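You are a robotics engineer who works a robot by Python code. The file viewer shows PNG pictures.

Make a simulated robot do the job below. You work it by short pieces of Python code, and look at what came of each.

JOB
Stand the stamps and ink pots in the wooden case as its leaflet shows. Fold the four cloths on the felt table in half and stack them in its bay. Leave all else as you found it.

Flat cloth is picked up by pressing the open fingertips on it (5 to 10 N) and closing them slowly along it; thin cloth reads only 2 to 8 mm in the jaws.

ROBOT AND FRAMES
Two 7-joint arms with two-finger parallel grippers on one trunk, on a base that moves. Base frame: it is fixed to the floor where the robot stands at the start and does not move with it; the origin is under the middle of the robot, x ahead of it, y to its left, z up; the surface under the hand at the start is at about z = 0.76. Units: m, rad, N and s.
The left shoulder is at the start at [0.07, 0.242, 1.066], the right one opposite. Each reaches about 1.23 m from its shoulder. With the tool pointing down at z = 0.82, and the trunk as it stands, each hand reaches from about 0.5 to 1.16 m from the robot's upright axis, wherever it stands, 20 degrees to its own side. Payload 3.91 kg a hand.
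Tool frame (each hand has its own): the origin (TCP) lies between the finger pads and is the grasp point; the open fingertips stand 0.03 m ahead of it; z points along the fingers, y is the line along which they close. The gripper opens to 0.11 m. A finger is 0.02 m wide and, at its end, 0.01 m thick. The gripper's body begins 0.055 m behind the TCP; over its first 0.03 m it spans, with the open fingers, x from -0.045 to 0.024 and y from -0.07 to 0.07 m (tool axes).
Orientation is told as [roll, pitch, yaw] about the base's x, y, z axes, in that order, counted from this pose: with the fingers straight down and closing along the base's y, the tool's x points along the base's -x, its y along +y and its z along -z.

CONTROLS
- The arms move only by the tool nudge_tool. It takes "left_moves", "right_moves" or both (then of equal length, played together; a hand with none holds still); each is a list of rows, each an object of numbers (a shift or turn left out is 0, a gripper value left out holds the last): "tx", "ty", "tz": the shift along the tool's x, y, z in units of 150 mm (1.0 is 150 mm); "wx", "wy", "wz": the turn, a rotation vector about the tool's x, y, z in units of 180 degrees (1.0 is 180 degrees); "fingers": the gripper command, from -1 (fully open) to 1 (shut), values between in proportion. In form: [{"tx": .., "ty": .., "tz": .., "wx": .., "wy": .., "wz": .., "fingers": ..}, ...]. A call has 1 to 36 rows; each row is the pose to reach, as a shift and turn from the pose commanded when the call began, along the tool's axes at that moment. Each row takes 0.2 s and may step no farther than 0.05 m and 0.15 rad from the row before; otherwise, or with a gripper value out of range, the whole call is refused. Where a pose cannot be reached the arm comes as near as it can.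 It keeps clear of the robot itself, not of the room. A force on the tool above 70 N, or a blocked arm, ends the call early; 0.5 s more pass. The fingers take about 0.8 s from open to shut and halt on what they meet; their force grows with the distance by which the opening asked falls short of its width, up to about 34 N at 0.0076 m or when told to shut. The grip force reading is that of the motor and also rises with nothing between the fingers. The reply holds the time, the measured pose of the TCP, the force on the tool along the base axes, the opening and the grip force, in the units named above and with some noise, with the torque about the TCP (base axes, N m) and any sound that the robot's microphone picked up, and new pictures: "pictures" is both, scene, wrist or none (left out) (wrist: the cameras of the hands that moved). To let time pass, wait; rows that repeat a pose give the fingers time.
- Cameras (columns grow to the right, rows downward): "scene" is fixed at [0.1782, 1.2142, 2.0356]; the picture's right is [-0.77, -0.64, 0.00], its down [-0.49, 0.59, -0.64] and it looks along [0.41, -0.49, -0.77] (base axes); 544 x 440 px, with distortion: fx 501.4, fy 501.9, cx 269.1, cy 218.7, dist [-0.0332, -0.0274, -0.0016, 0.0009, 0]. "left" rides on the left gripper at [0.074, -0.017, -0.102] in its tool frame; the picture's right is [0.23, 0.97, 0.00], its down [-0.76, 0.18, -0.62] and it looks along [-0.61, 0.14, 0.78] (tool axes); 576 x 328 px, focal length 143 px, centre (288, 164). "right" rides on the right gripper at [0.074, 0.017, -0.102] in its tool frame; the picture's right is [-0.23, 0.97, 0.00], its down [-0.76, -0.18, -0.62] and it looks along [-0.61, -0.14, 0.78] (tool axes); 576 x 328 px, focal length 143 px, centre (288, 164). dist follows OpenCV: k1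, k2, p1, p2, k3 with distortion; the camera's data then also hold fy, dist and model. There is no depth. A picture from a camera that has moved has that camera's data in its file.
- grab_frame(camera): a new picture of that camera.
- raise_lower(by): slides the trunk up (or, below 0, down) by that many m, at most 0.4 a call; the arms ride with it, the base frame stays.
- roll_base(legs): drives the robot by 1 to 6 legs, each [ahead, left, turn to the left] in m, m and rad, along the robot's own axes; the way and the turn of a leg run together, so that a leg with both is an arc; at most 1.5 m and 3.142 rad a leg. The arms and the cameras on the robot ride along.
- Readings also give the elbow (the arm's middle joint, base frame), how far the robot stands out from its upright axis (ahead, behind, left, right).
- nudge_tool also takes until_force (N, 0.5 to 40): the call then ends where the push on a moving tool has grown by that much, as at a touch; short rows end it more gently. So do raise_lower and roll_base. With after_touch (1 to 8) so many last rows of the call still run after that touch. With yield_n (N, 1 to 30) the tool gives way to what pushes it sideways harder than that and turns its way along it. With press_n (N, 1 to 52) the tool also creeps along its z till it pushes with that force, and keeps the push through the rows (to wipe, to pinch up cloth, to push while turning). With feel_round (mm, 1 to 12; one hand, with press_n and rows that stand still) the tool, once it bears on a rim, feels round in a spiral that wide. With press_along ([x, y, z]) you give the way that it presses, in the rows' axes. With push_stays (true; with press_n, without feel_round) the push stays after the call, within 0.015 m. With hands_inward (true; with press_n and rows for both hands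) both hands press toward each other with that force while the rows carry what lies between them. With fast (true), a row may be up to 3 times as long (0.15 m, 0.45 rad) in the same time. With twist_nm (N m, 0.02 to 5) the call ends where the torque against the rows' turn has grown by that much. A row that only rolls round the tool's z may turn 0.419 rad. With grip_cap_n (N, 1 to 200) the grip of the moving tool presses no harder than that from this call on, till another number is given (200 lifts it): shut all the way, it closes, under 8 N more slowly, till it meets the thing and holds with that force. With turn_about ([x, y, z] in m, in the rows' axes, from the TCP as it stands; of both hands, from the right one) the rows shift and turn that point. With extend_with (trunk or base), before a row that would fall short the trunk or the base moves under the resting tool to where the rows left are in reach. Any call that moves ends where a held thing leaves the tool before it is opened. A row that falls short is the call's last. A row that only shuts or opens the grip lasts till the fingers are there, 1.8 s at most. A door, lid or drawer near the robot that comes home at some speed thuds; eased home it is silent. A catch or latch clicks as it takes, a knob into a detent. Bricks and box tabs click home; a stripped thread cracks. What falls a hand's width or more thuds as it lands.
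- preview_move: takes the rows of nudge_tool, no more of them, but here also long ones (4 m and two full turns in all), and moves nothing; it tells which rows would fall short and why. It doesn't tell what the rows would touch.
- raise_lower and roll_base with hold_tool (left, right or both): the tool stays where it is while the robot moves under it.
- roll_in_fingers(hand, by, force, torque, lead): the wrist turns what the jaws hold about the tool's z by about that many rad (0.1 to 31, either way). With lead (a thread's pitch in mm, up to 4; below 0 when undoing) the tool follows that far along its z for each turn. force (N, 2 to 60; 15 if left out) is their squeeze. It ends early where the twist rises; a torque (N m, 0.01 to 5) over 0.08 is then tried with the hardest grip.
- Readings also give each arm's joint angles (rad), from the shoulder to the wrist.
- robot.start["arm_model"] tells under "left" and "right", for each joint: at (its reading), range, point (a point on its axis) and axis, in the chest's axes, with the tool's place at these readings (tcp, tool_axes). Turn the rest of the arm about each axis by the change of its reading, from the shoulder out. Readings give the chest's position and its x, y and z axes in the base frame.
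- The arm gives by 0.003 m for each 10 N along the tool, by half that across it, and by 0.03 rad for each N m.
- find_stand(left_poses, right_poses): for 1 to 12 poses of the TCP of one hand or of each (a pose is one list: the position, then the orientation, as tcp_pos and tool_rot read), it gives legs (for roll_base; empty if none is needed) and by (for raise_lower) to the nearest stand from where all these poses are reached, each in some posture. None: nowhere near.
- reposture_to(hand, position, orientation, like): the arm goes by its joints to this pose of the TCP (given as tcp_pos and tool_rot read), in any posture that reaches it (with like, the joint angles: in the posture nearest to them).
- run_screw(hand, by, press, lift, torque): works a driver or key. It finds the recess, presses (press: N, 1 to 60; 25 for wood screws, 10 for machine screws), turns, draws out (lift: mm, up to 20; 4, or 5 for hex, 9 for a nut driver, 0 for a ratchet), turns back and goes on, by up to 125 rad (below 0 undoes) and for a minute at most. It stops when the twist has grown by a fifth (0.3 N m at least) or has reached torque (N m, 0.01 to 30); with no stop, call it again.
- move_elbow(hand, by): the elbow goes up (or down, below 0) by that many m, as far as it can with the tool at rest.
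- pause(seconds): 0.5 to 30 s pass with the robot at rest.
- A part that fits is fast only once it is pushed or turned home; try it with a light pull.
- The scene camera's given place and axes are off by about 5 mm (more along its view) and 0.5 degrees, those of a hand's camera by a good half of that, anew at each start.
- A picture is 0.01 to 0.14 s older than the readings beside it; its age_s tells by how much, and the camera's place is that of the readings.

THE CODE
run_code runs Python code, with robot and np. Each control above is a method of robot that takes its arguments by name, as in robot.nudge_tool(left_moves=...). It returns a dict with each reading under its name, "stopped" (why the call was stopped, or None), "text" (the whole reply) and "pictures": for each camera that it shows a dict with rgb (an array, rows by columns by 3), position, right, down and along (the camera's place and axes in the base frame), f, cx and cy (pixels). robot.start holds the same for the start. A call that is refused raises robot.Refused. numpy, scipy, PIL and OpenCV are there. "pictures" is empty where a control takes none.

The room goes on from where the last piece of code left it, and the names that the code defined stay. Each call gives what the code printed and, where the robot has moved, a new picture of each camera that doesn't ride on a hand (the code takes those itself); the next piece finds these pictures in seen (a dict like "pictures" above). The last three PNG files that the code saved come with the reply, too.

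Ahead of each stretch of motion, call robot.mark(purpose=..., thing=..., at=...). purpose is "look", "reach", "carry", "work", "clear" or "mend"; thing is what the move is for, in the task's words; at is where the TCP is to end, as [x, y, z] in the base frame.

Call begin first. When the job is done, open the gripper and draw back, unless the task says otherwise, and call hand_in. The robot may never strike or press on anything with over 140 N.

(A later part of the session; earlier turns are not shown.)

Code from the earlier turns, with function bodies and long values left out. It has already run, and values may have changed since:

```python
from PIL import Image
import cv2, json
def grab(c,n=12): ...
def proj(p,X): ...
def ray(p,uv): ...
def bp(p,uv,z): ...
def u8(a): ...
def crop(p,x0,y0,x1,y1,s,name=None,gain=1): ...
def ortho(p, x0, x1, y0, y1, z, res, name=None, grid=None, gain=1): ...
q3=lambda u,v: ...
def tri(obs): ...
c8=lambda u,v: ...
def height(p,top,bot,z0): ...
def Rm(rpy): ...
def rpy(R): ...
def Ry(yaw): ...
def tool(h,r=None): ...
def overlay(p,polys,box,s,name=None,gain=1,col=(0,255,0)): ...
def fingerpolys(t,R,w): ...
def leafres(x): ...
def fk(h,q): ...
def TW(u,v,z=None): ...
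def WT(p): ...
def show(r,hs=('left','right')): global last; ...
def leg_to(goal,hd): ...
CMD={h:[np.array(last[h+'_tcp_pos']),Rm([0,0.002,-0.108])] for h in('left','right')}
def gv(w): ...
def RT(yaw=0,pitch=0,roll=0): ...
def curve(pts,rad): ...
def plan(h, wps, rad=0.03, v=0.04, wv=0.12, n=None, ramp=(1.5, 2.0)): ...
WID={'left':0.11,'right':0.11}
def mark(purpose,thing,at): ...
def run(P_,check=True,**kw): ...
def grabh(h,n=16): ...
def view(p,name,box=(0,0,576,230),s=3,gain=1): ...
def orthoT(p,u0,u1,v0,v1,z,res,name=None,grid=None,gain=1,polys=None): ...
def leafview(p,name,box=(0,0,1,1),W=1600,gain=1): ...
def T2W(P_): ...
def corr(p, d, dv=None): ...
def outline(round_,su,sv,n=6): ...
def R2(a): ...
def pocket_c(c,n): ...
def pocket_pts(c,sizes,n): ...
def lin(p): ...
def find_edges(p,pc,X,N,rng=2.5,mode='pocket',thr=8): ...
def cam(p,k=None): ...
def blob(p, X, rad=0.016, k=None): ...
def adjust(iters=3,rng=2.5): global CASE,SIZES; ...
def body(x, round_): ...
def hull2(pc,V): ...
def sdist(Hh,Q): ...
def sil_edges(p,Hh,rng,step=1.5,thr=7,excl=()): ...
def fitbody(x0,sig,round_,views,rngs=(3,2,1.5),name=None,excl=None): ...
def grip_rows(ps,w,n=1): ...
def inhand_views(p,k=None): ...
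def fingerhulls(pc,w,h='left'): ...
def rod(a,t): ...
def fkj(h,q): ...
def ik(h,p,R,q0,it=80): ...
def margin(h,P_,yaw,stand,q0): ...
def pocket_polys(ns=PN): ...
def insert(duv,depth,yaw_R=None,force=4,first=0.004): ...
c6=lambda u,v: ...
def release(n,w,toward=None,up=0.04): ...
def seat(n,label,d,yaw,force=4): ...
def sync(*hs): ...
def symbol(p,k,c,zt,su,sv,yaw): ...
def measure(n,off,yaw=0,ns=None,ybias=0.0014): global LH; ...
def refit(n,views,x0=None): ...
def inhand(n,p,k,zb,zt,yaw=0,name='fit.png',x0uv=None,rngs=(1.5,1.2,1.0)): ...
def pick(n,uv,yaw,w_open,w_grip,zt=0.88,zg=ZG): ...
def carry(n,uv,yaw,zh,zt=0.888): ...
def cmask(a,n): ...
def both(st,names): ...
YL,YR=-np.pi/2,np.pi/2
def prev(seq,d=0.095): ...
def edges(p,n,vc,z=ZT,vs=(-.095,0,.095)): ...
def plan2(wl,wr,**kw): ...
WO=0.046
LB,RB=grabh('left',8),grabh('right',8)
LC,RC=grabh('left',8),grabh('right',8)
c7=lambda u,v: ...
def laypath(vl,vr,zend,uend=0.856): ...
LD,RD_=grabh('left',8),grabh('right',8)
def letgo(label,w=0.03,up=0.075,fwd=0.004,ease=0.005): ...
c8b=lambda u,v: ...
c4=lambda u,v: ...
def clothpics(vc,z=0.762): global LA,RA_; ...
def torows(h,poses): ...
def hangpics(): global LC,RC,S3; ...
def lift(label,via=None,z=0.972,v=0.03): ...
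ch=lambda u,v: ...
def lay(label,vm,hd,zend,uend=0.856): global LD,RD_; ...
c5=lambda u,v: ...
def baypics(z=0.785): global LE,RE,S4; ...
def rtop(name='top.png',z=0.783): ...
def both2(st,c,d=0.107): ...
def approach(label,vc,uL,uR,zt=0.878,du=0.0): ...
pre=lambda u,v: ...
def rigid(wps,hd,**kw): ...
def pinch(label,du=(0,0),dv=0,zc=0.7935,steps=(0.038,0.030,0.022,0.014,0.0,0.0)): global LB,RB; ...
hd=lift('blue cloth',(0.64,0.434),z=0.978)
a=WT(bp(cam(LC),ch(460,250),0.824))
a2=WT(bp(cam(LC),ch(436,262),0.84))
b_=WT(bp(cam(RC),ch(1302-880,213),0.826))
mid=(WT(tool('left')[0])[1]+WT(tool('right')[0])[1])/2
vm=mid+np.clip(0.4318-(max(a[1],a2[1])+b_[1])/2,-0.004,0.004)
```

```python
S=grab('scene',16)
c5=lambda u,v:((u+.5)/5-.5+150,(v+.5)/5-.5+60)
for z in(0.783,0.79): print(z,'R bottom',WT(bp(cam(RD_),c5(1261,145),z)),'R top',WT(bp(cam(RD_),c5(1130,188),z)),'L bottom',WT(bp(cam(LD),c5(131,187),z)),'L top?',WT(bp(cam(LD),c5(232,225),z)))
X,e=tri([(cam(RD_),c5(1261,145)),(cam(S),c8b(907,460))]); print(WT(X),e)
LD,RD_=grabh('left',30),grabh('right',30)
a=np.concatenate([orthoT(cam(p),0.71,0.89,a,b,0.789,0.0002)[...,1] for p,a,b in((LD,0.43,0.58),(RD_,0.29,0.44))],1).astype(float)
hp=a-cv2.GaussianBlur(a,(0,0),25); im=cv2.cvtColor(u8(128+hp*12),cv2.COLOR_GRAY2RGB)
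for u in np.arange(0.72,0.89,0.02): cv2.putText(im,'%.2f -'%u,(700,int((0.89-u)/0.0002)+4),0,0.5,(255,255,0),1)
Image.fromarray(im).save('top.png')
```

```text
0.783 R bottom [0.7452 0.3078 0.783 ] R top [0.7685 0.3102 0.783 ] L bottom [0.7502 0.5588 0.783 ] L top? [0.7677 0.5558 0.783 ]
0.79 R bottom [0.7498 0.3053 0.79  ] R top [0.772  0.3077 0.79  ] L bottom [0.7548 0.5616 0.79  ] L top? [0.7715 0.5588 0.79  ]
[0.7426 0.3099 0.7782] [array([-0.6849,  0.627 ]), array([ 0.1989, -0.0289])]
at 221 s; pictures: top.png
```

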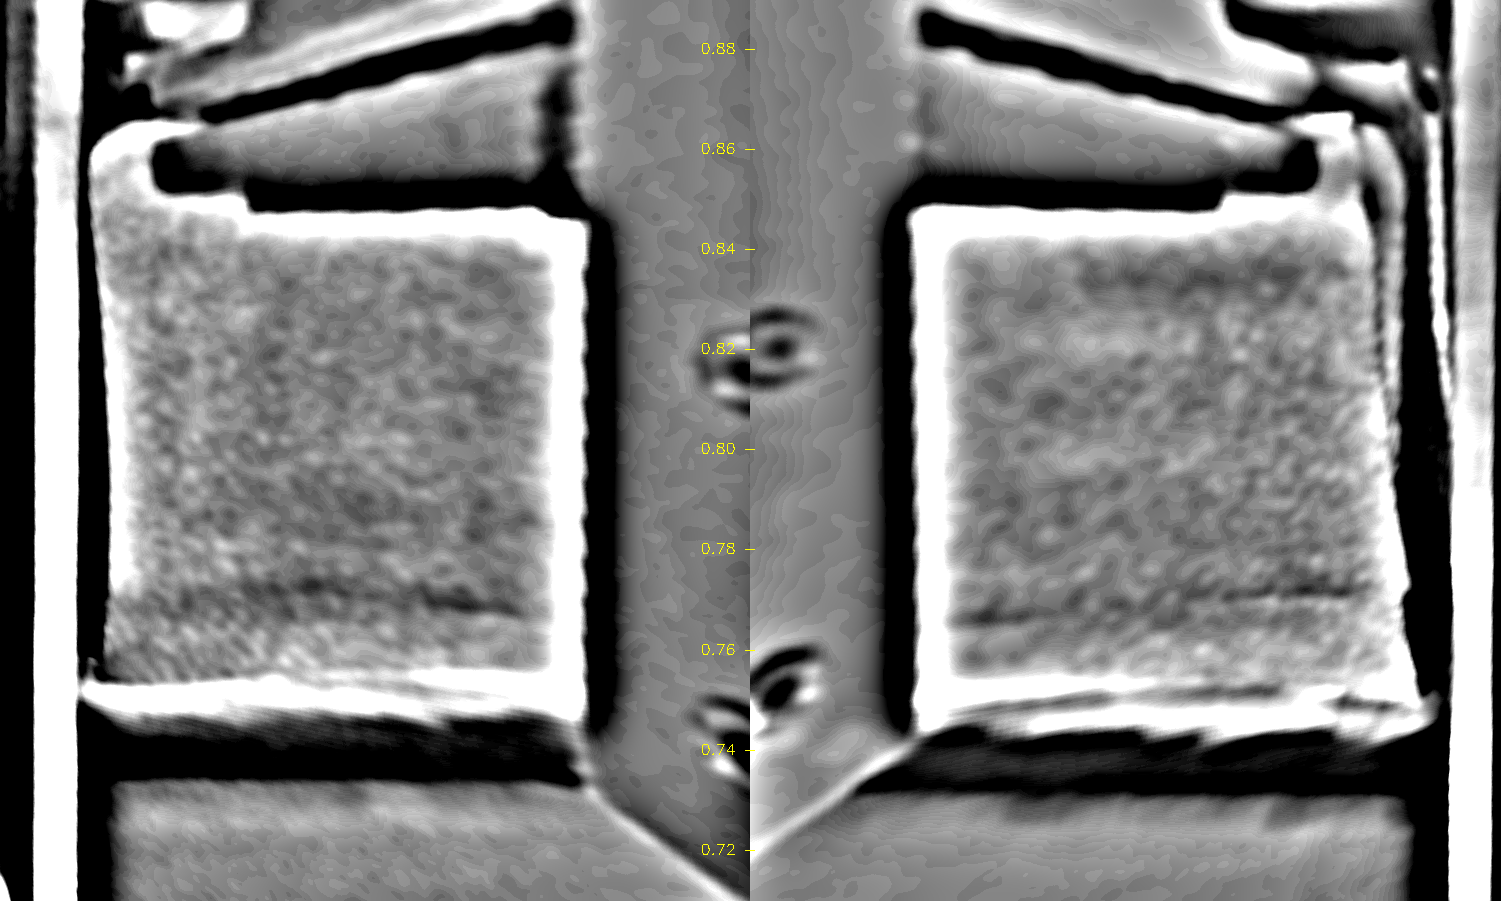

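```python
print(CMD, WID)
baypics(0.79)
```

```text
{'left': [array([0.9146, 0.448 , 0.8275]), array([[ 0.1078,  0.9942,  0.    ],
       [ 0.9942, -0.1078,  0.    ],
       [ 0.    ,  0.    , -1.    ]])], 'right': [array([0.8917, 0.2363, 0.8275]), array([[-0.1078, -0.9942,  0.    ],
       [-0.9942,  0.1078,  0.    ],
       [-0.    ,  0.    , -1.    ]])], 'mid': [array([0.6625, 0.9642, 0.7915]), array([[-0.9907,  0.1357,  0.    ],
       [ 0.1357,  0.9907,  0.    ],
       [ 0.    ,  0.    , -1.    ]])]} {'left': 0.0, 'right': 0.0, 'mid': 0.0}
at 221 s; pictures: top.png, hands.png, crop.png
```

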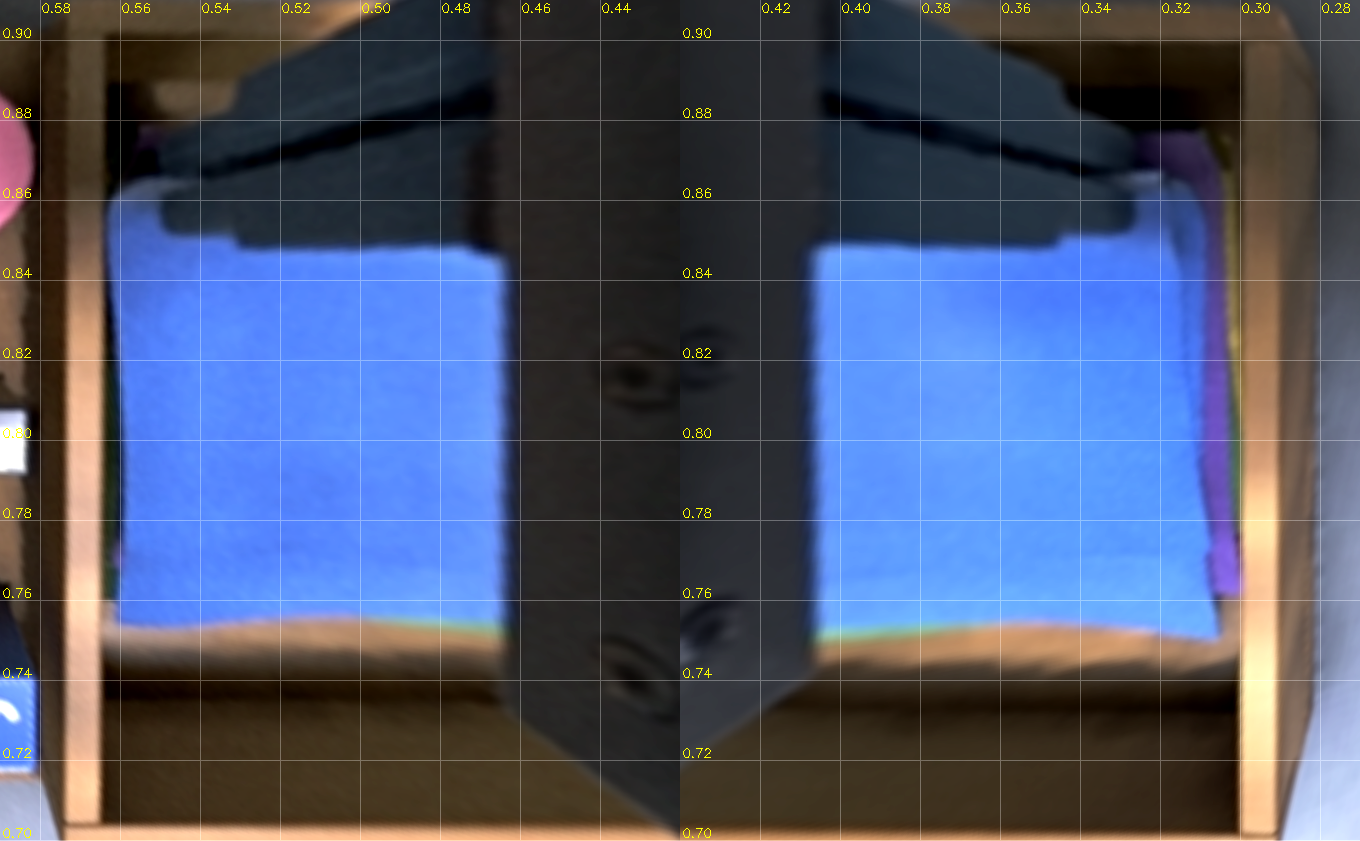

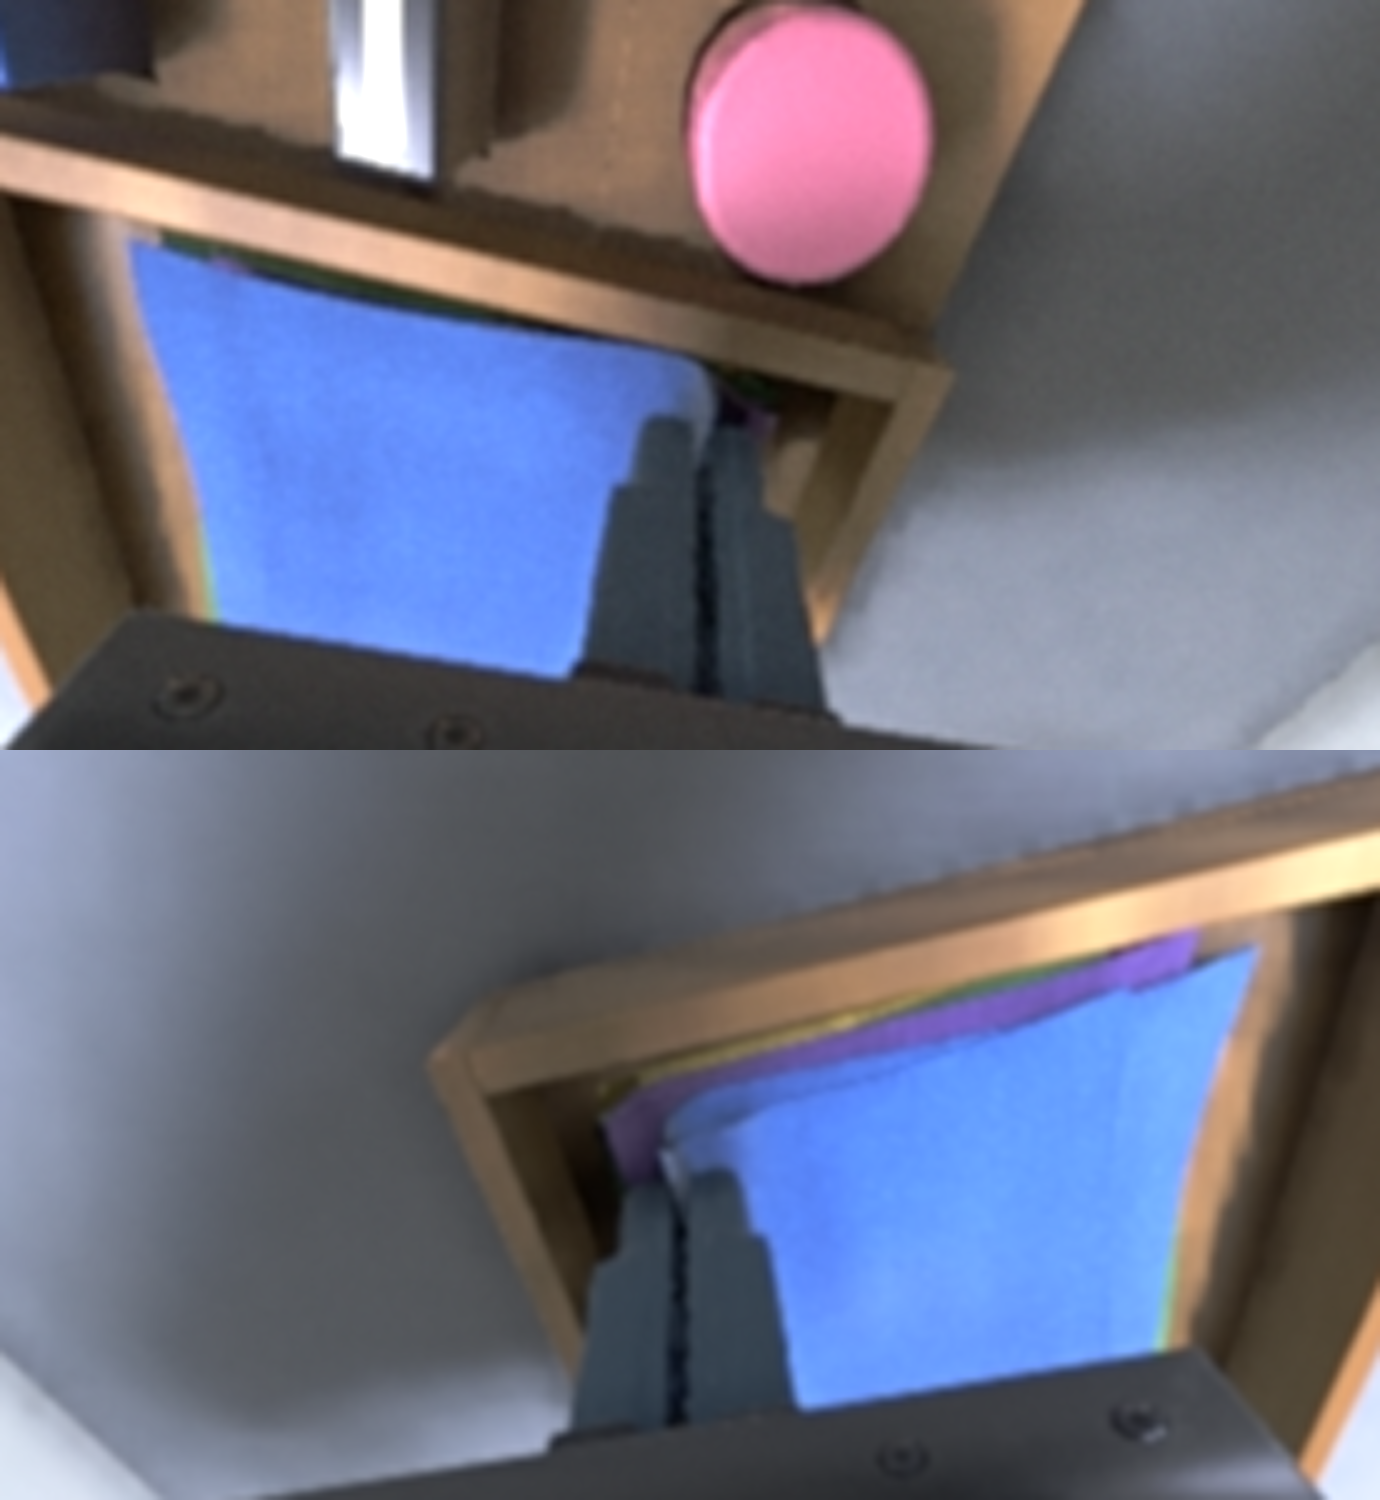

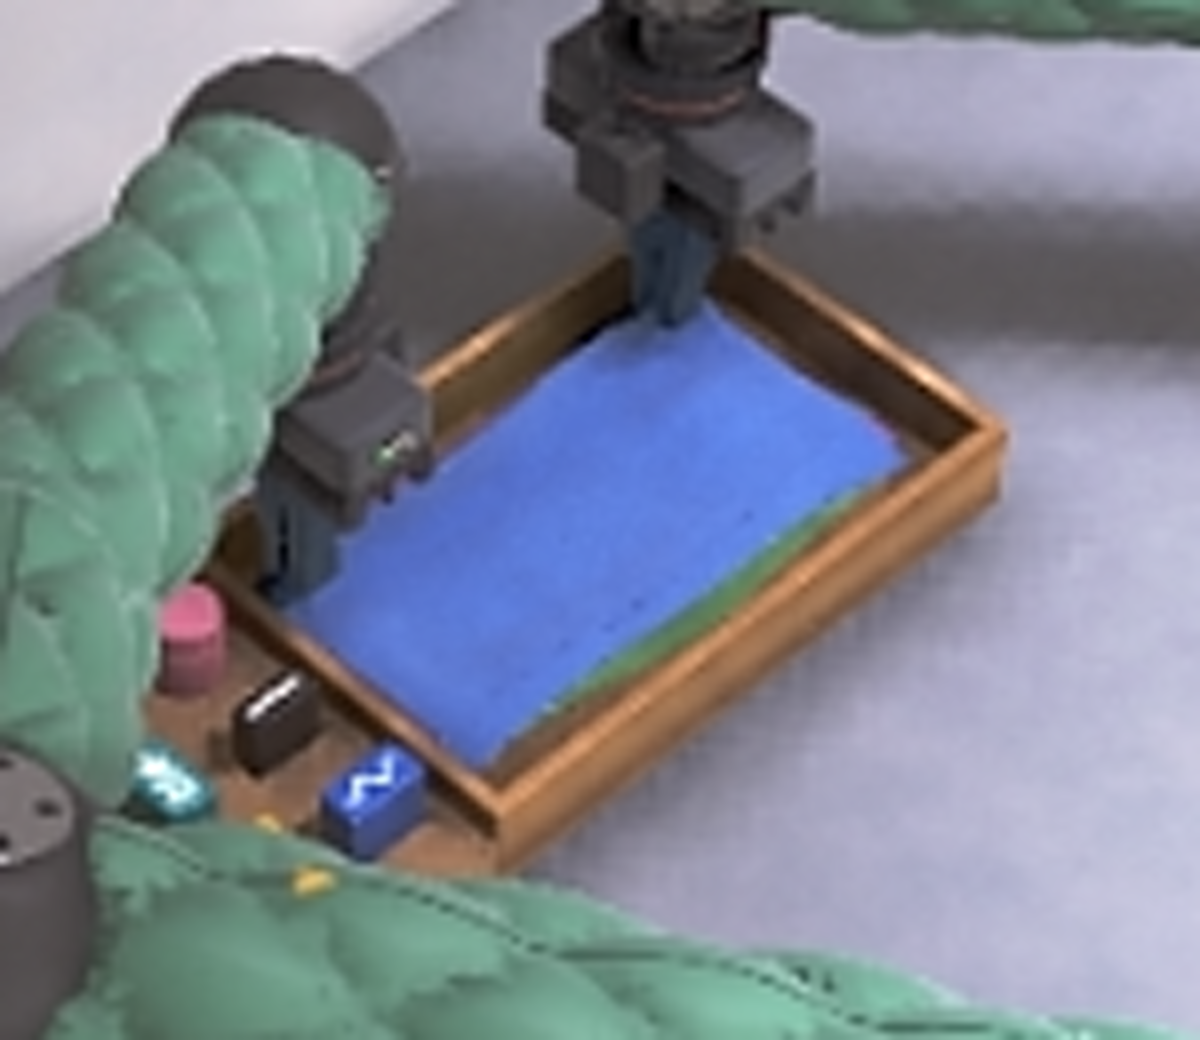

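```python
r=letgo('blue cloth',w=0.028,up=0.055,fwd=0.0,ease=0.001)
baypics(0.79)
```

```text
t 223.3 stopped None
  left T [0.8613 0.5436 0.8825] rot [0.0, 0.0, -1.675] F [0.1, 0.3, -0.1] w 0.0284 gf 0.0 q [-0.693, 1.932, 0.522, 1.84, 1.782, -1.304, -0.593]
  right T [0.8623 0.3309 0.8828] rot [-0.002, 0.002, 1.464] F [-0.2, 0.4, -0.1] w 0.0281 gf 0.0 q [1.56, -0.241, -1.51, 0.993, 1.518, -1.607, -0.864]
   err mm [-0.2312  0.2767 -0.2   ] rot [0.     0.     0.0023]
   err mm [ 0.2527 -0.4755  0.6   ] rot [-0.0021 -0.0006  0.0007]
   ["left joints allow a turn about the tool's z of: [2.269, -4.014]", "right joints allow a turn about the tool's z of: [3.84, -2.094]"]
at 223 s; pictures: scene, top.png, hands.png, crop.png
```

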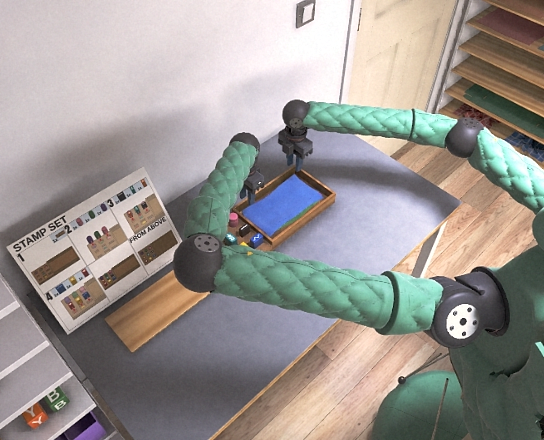

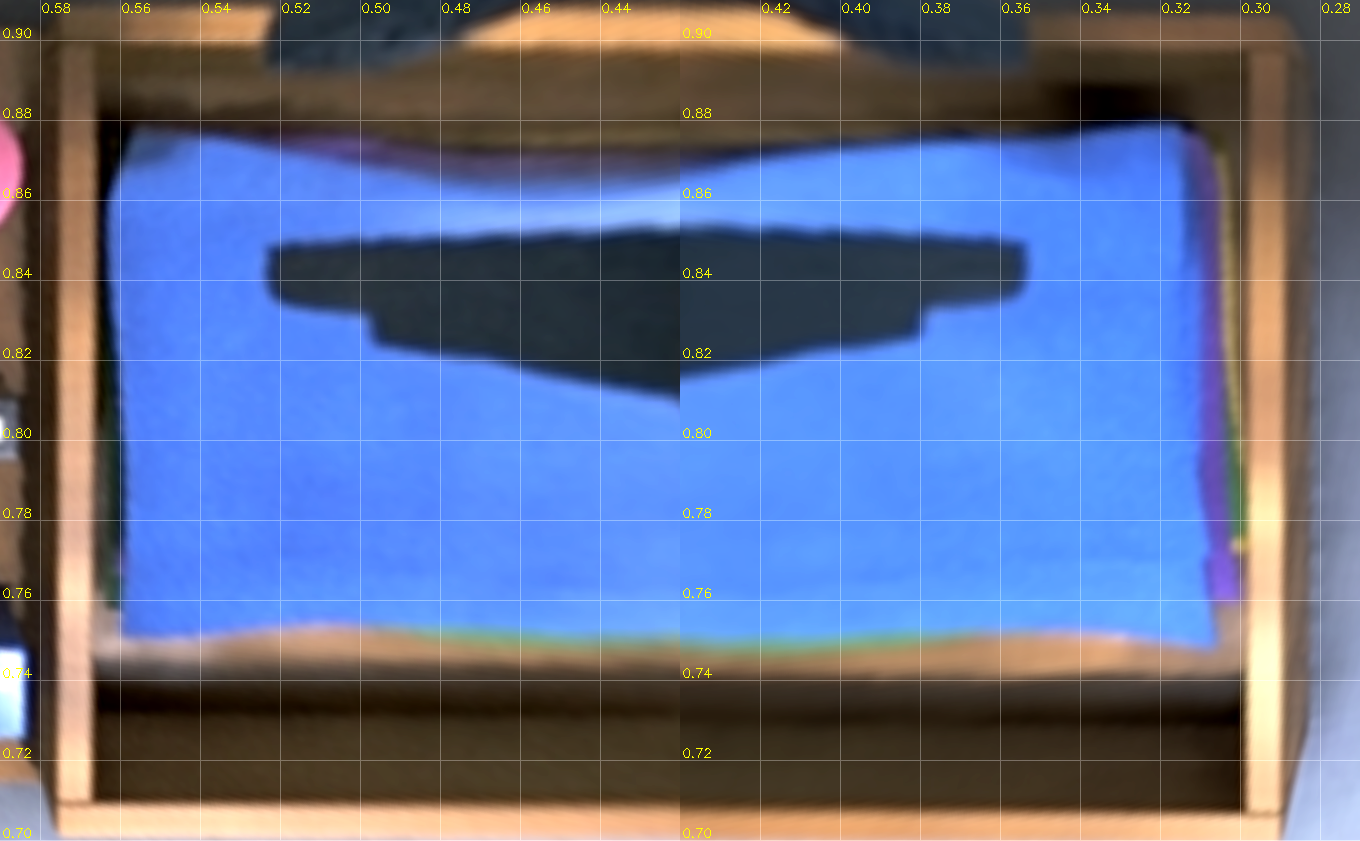

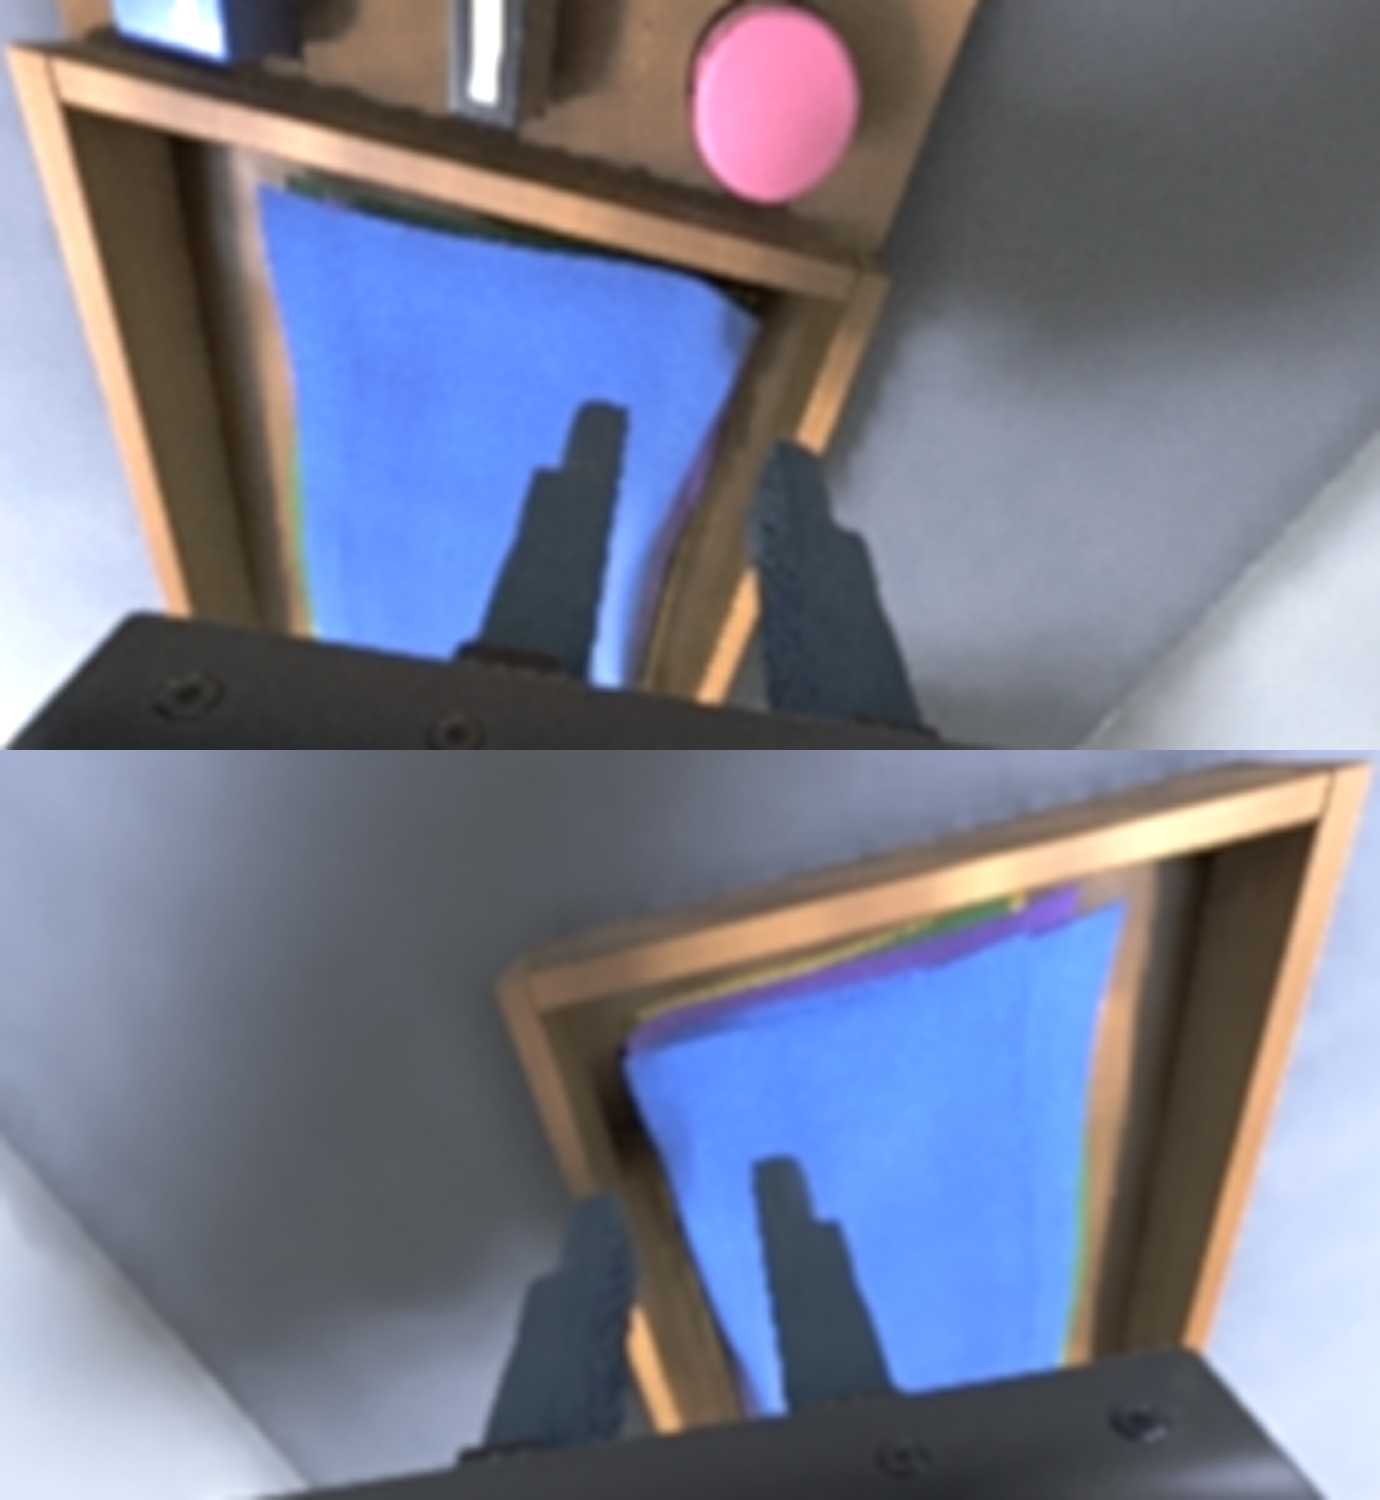

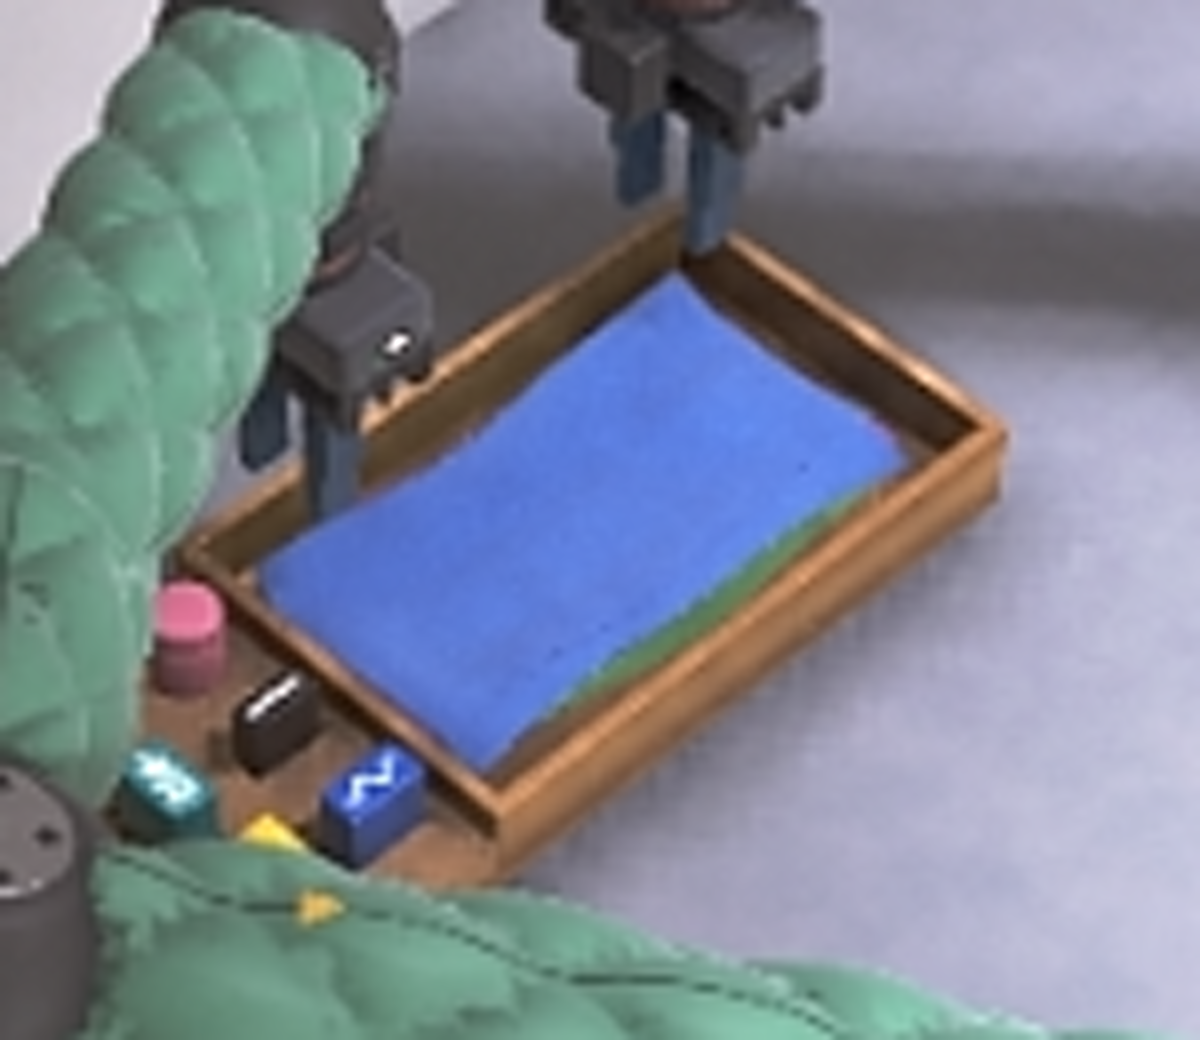

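```python
from PIL import Image
import cv2
LE,RE=grabh('left',25),grabh('right',25); S4=grab('scene',25)
ims=[]
for p,a,b in((LE,0.42,0.58),(RE,0.29,0.45)):
    o=orthoT(cam(p),0.735,0.80,a,b,0.79,0.00022,grid=0.01).astype(float)
    o0=orthoT(cam(p),0.735,0.80,a,b,0.79,0.00022,grid=None).astype(float) if True else None
    g=o0[...,:2].mean(2)
    hp=g-cv2.GaussianBlur(g,(0,0),25)
    e=np.clip(128+hp*18,0,255)
    ims.append(np.concatenate([o,np.stack([e]*3,2)],0))
Image.fromarray(u8(np.concatenate(ims,1))).save('top.png')
crop(S4,0,160,230,360,6,'crop.png')
```

```text
at 223 s; pictures: top.png, crop.png
```

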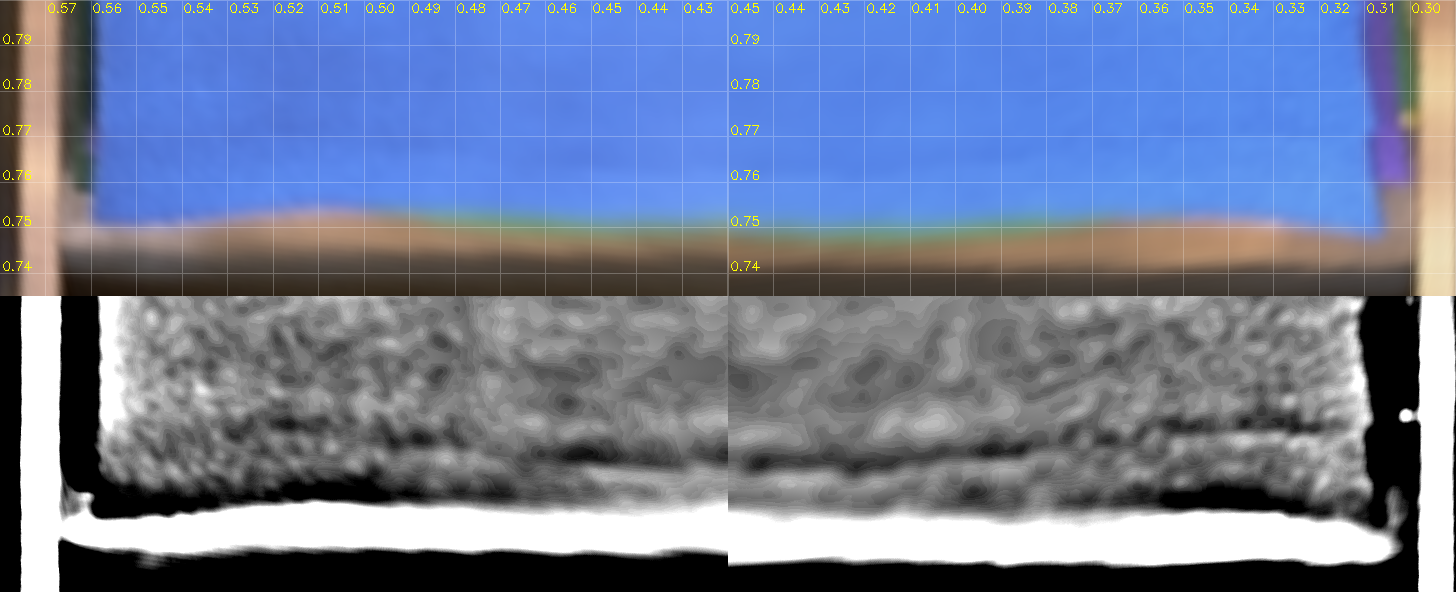

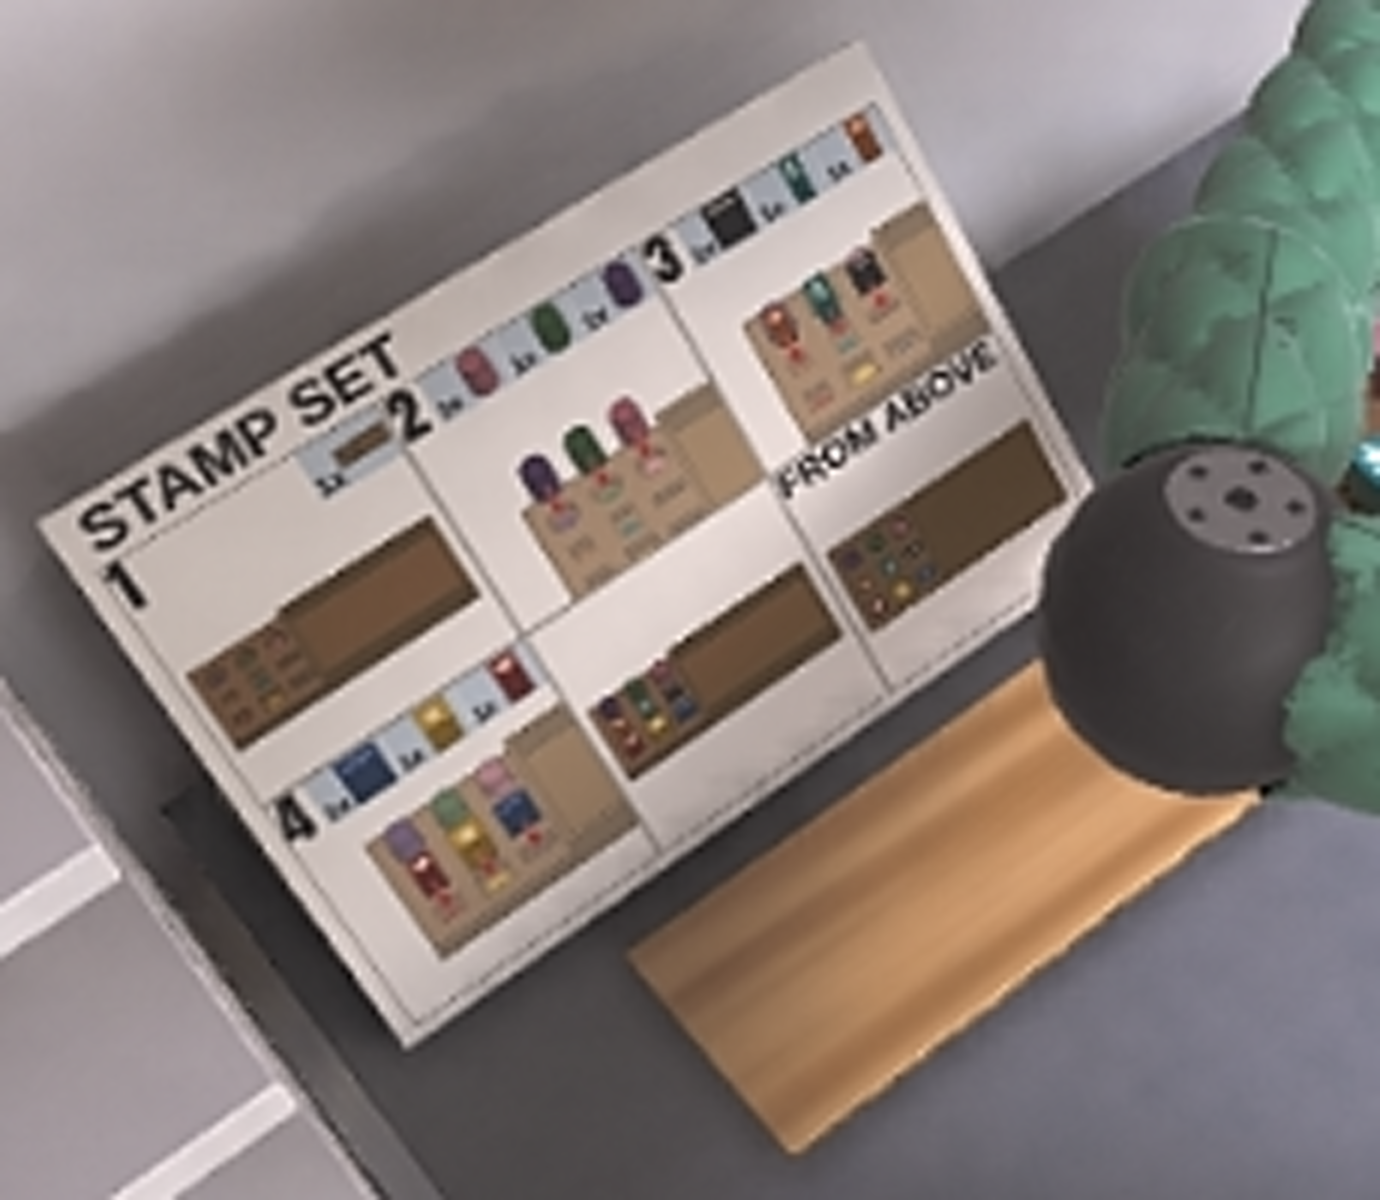

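```python
sync('left','right')
wl=[(TW(0.84,0.555,0.93),None,0.06),(TW(0.68,0.68,0.99),None,0.11)]
wr=[(TW(0.84,0.328,0.93),None,0.06),(TW(0.68,0.28,0.99),None,0.11)]
P_=plan2(wl,wr)
print(len(P_['left']),[np.round(WT(p[0]),3).tolist() for p in P_['left']])
mark('clear','wooden case',P_['left'][-1][0])
r=run(P_)
LE,RE=grabh('left',15),grabh('right',15); S4=grab('scene',15)
a=orthoT(cam(LE),0.68,0.94,0.50,0.80,0.82,0.0003,grid=0.02).astype(float)
Image.fromarray(u8((a-15)*1.25)).save('top.png')
Image.fromarray(np.concatenate([crop(p,100,0,476,220,3.6,gain=1.15) for p in(LE,RE)],0)).save('hands.png')
_=crop(S4,170,140,360,290,7,'crop.png')
```

```text
9 [[0.856, 0.546, 0.894], [0.841, 0.555, 0.921], [0.814, 0.575, 0.94], [0.789, 0.595, 0.949], [0.76, 0.618, 0.96], [0.734, 0.638, 0.97], [0.706, 0.66, 0.98], [0.686, 0.675, 0.988], [0.68, 0.68, 0.99]]
t 225.6 stopped None
  left T [0.6807 0.6805 0.9898] rot [0.002, -0.004, -1.675] F [0.1, -0.1, 0.1] w 0.108 gf 0.0 q [-0.463, 1.33, 0.888, 2.208, 1.63, -2.021, -0.55]
  right T [0.6795 0.2794 0.9901] rot [-0.002, 0.004, 1.463] F [-0.5, -0.1, 0.3] w 0.1084 gf 0.1 q [1.637, 0.075, -1.417, 1.618, 1.635, -1.723, -0.543]
   err mm [ 0.7106  0.539  -0.2   ] rot [-0.0042 -0.0016  0.0014]
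   err mm [-0.4547 -0.624   0.1   ] rot [-0.0032 -0.0001 -0.0006]
   ["left joints allow a turn about the tool's z of: [2.443, -3.491]", "right joints allow a turn about the tool's z of: [3.491, -2.443]"]
at 226 s; pictures: scene, top.png, hands.png, crop.png
```

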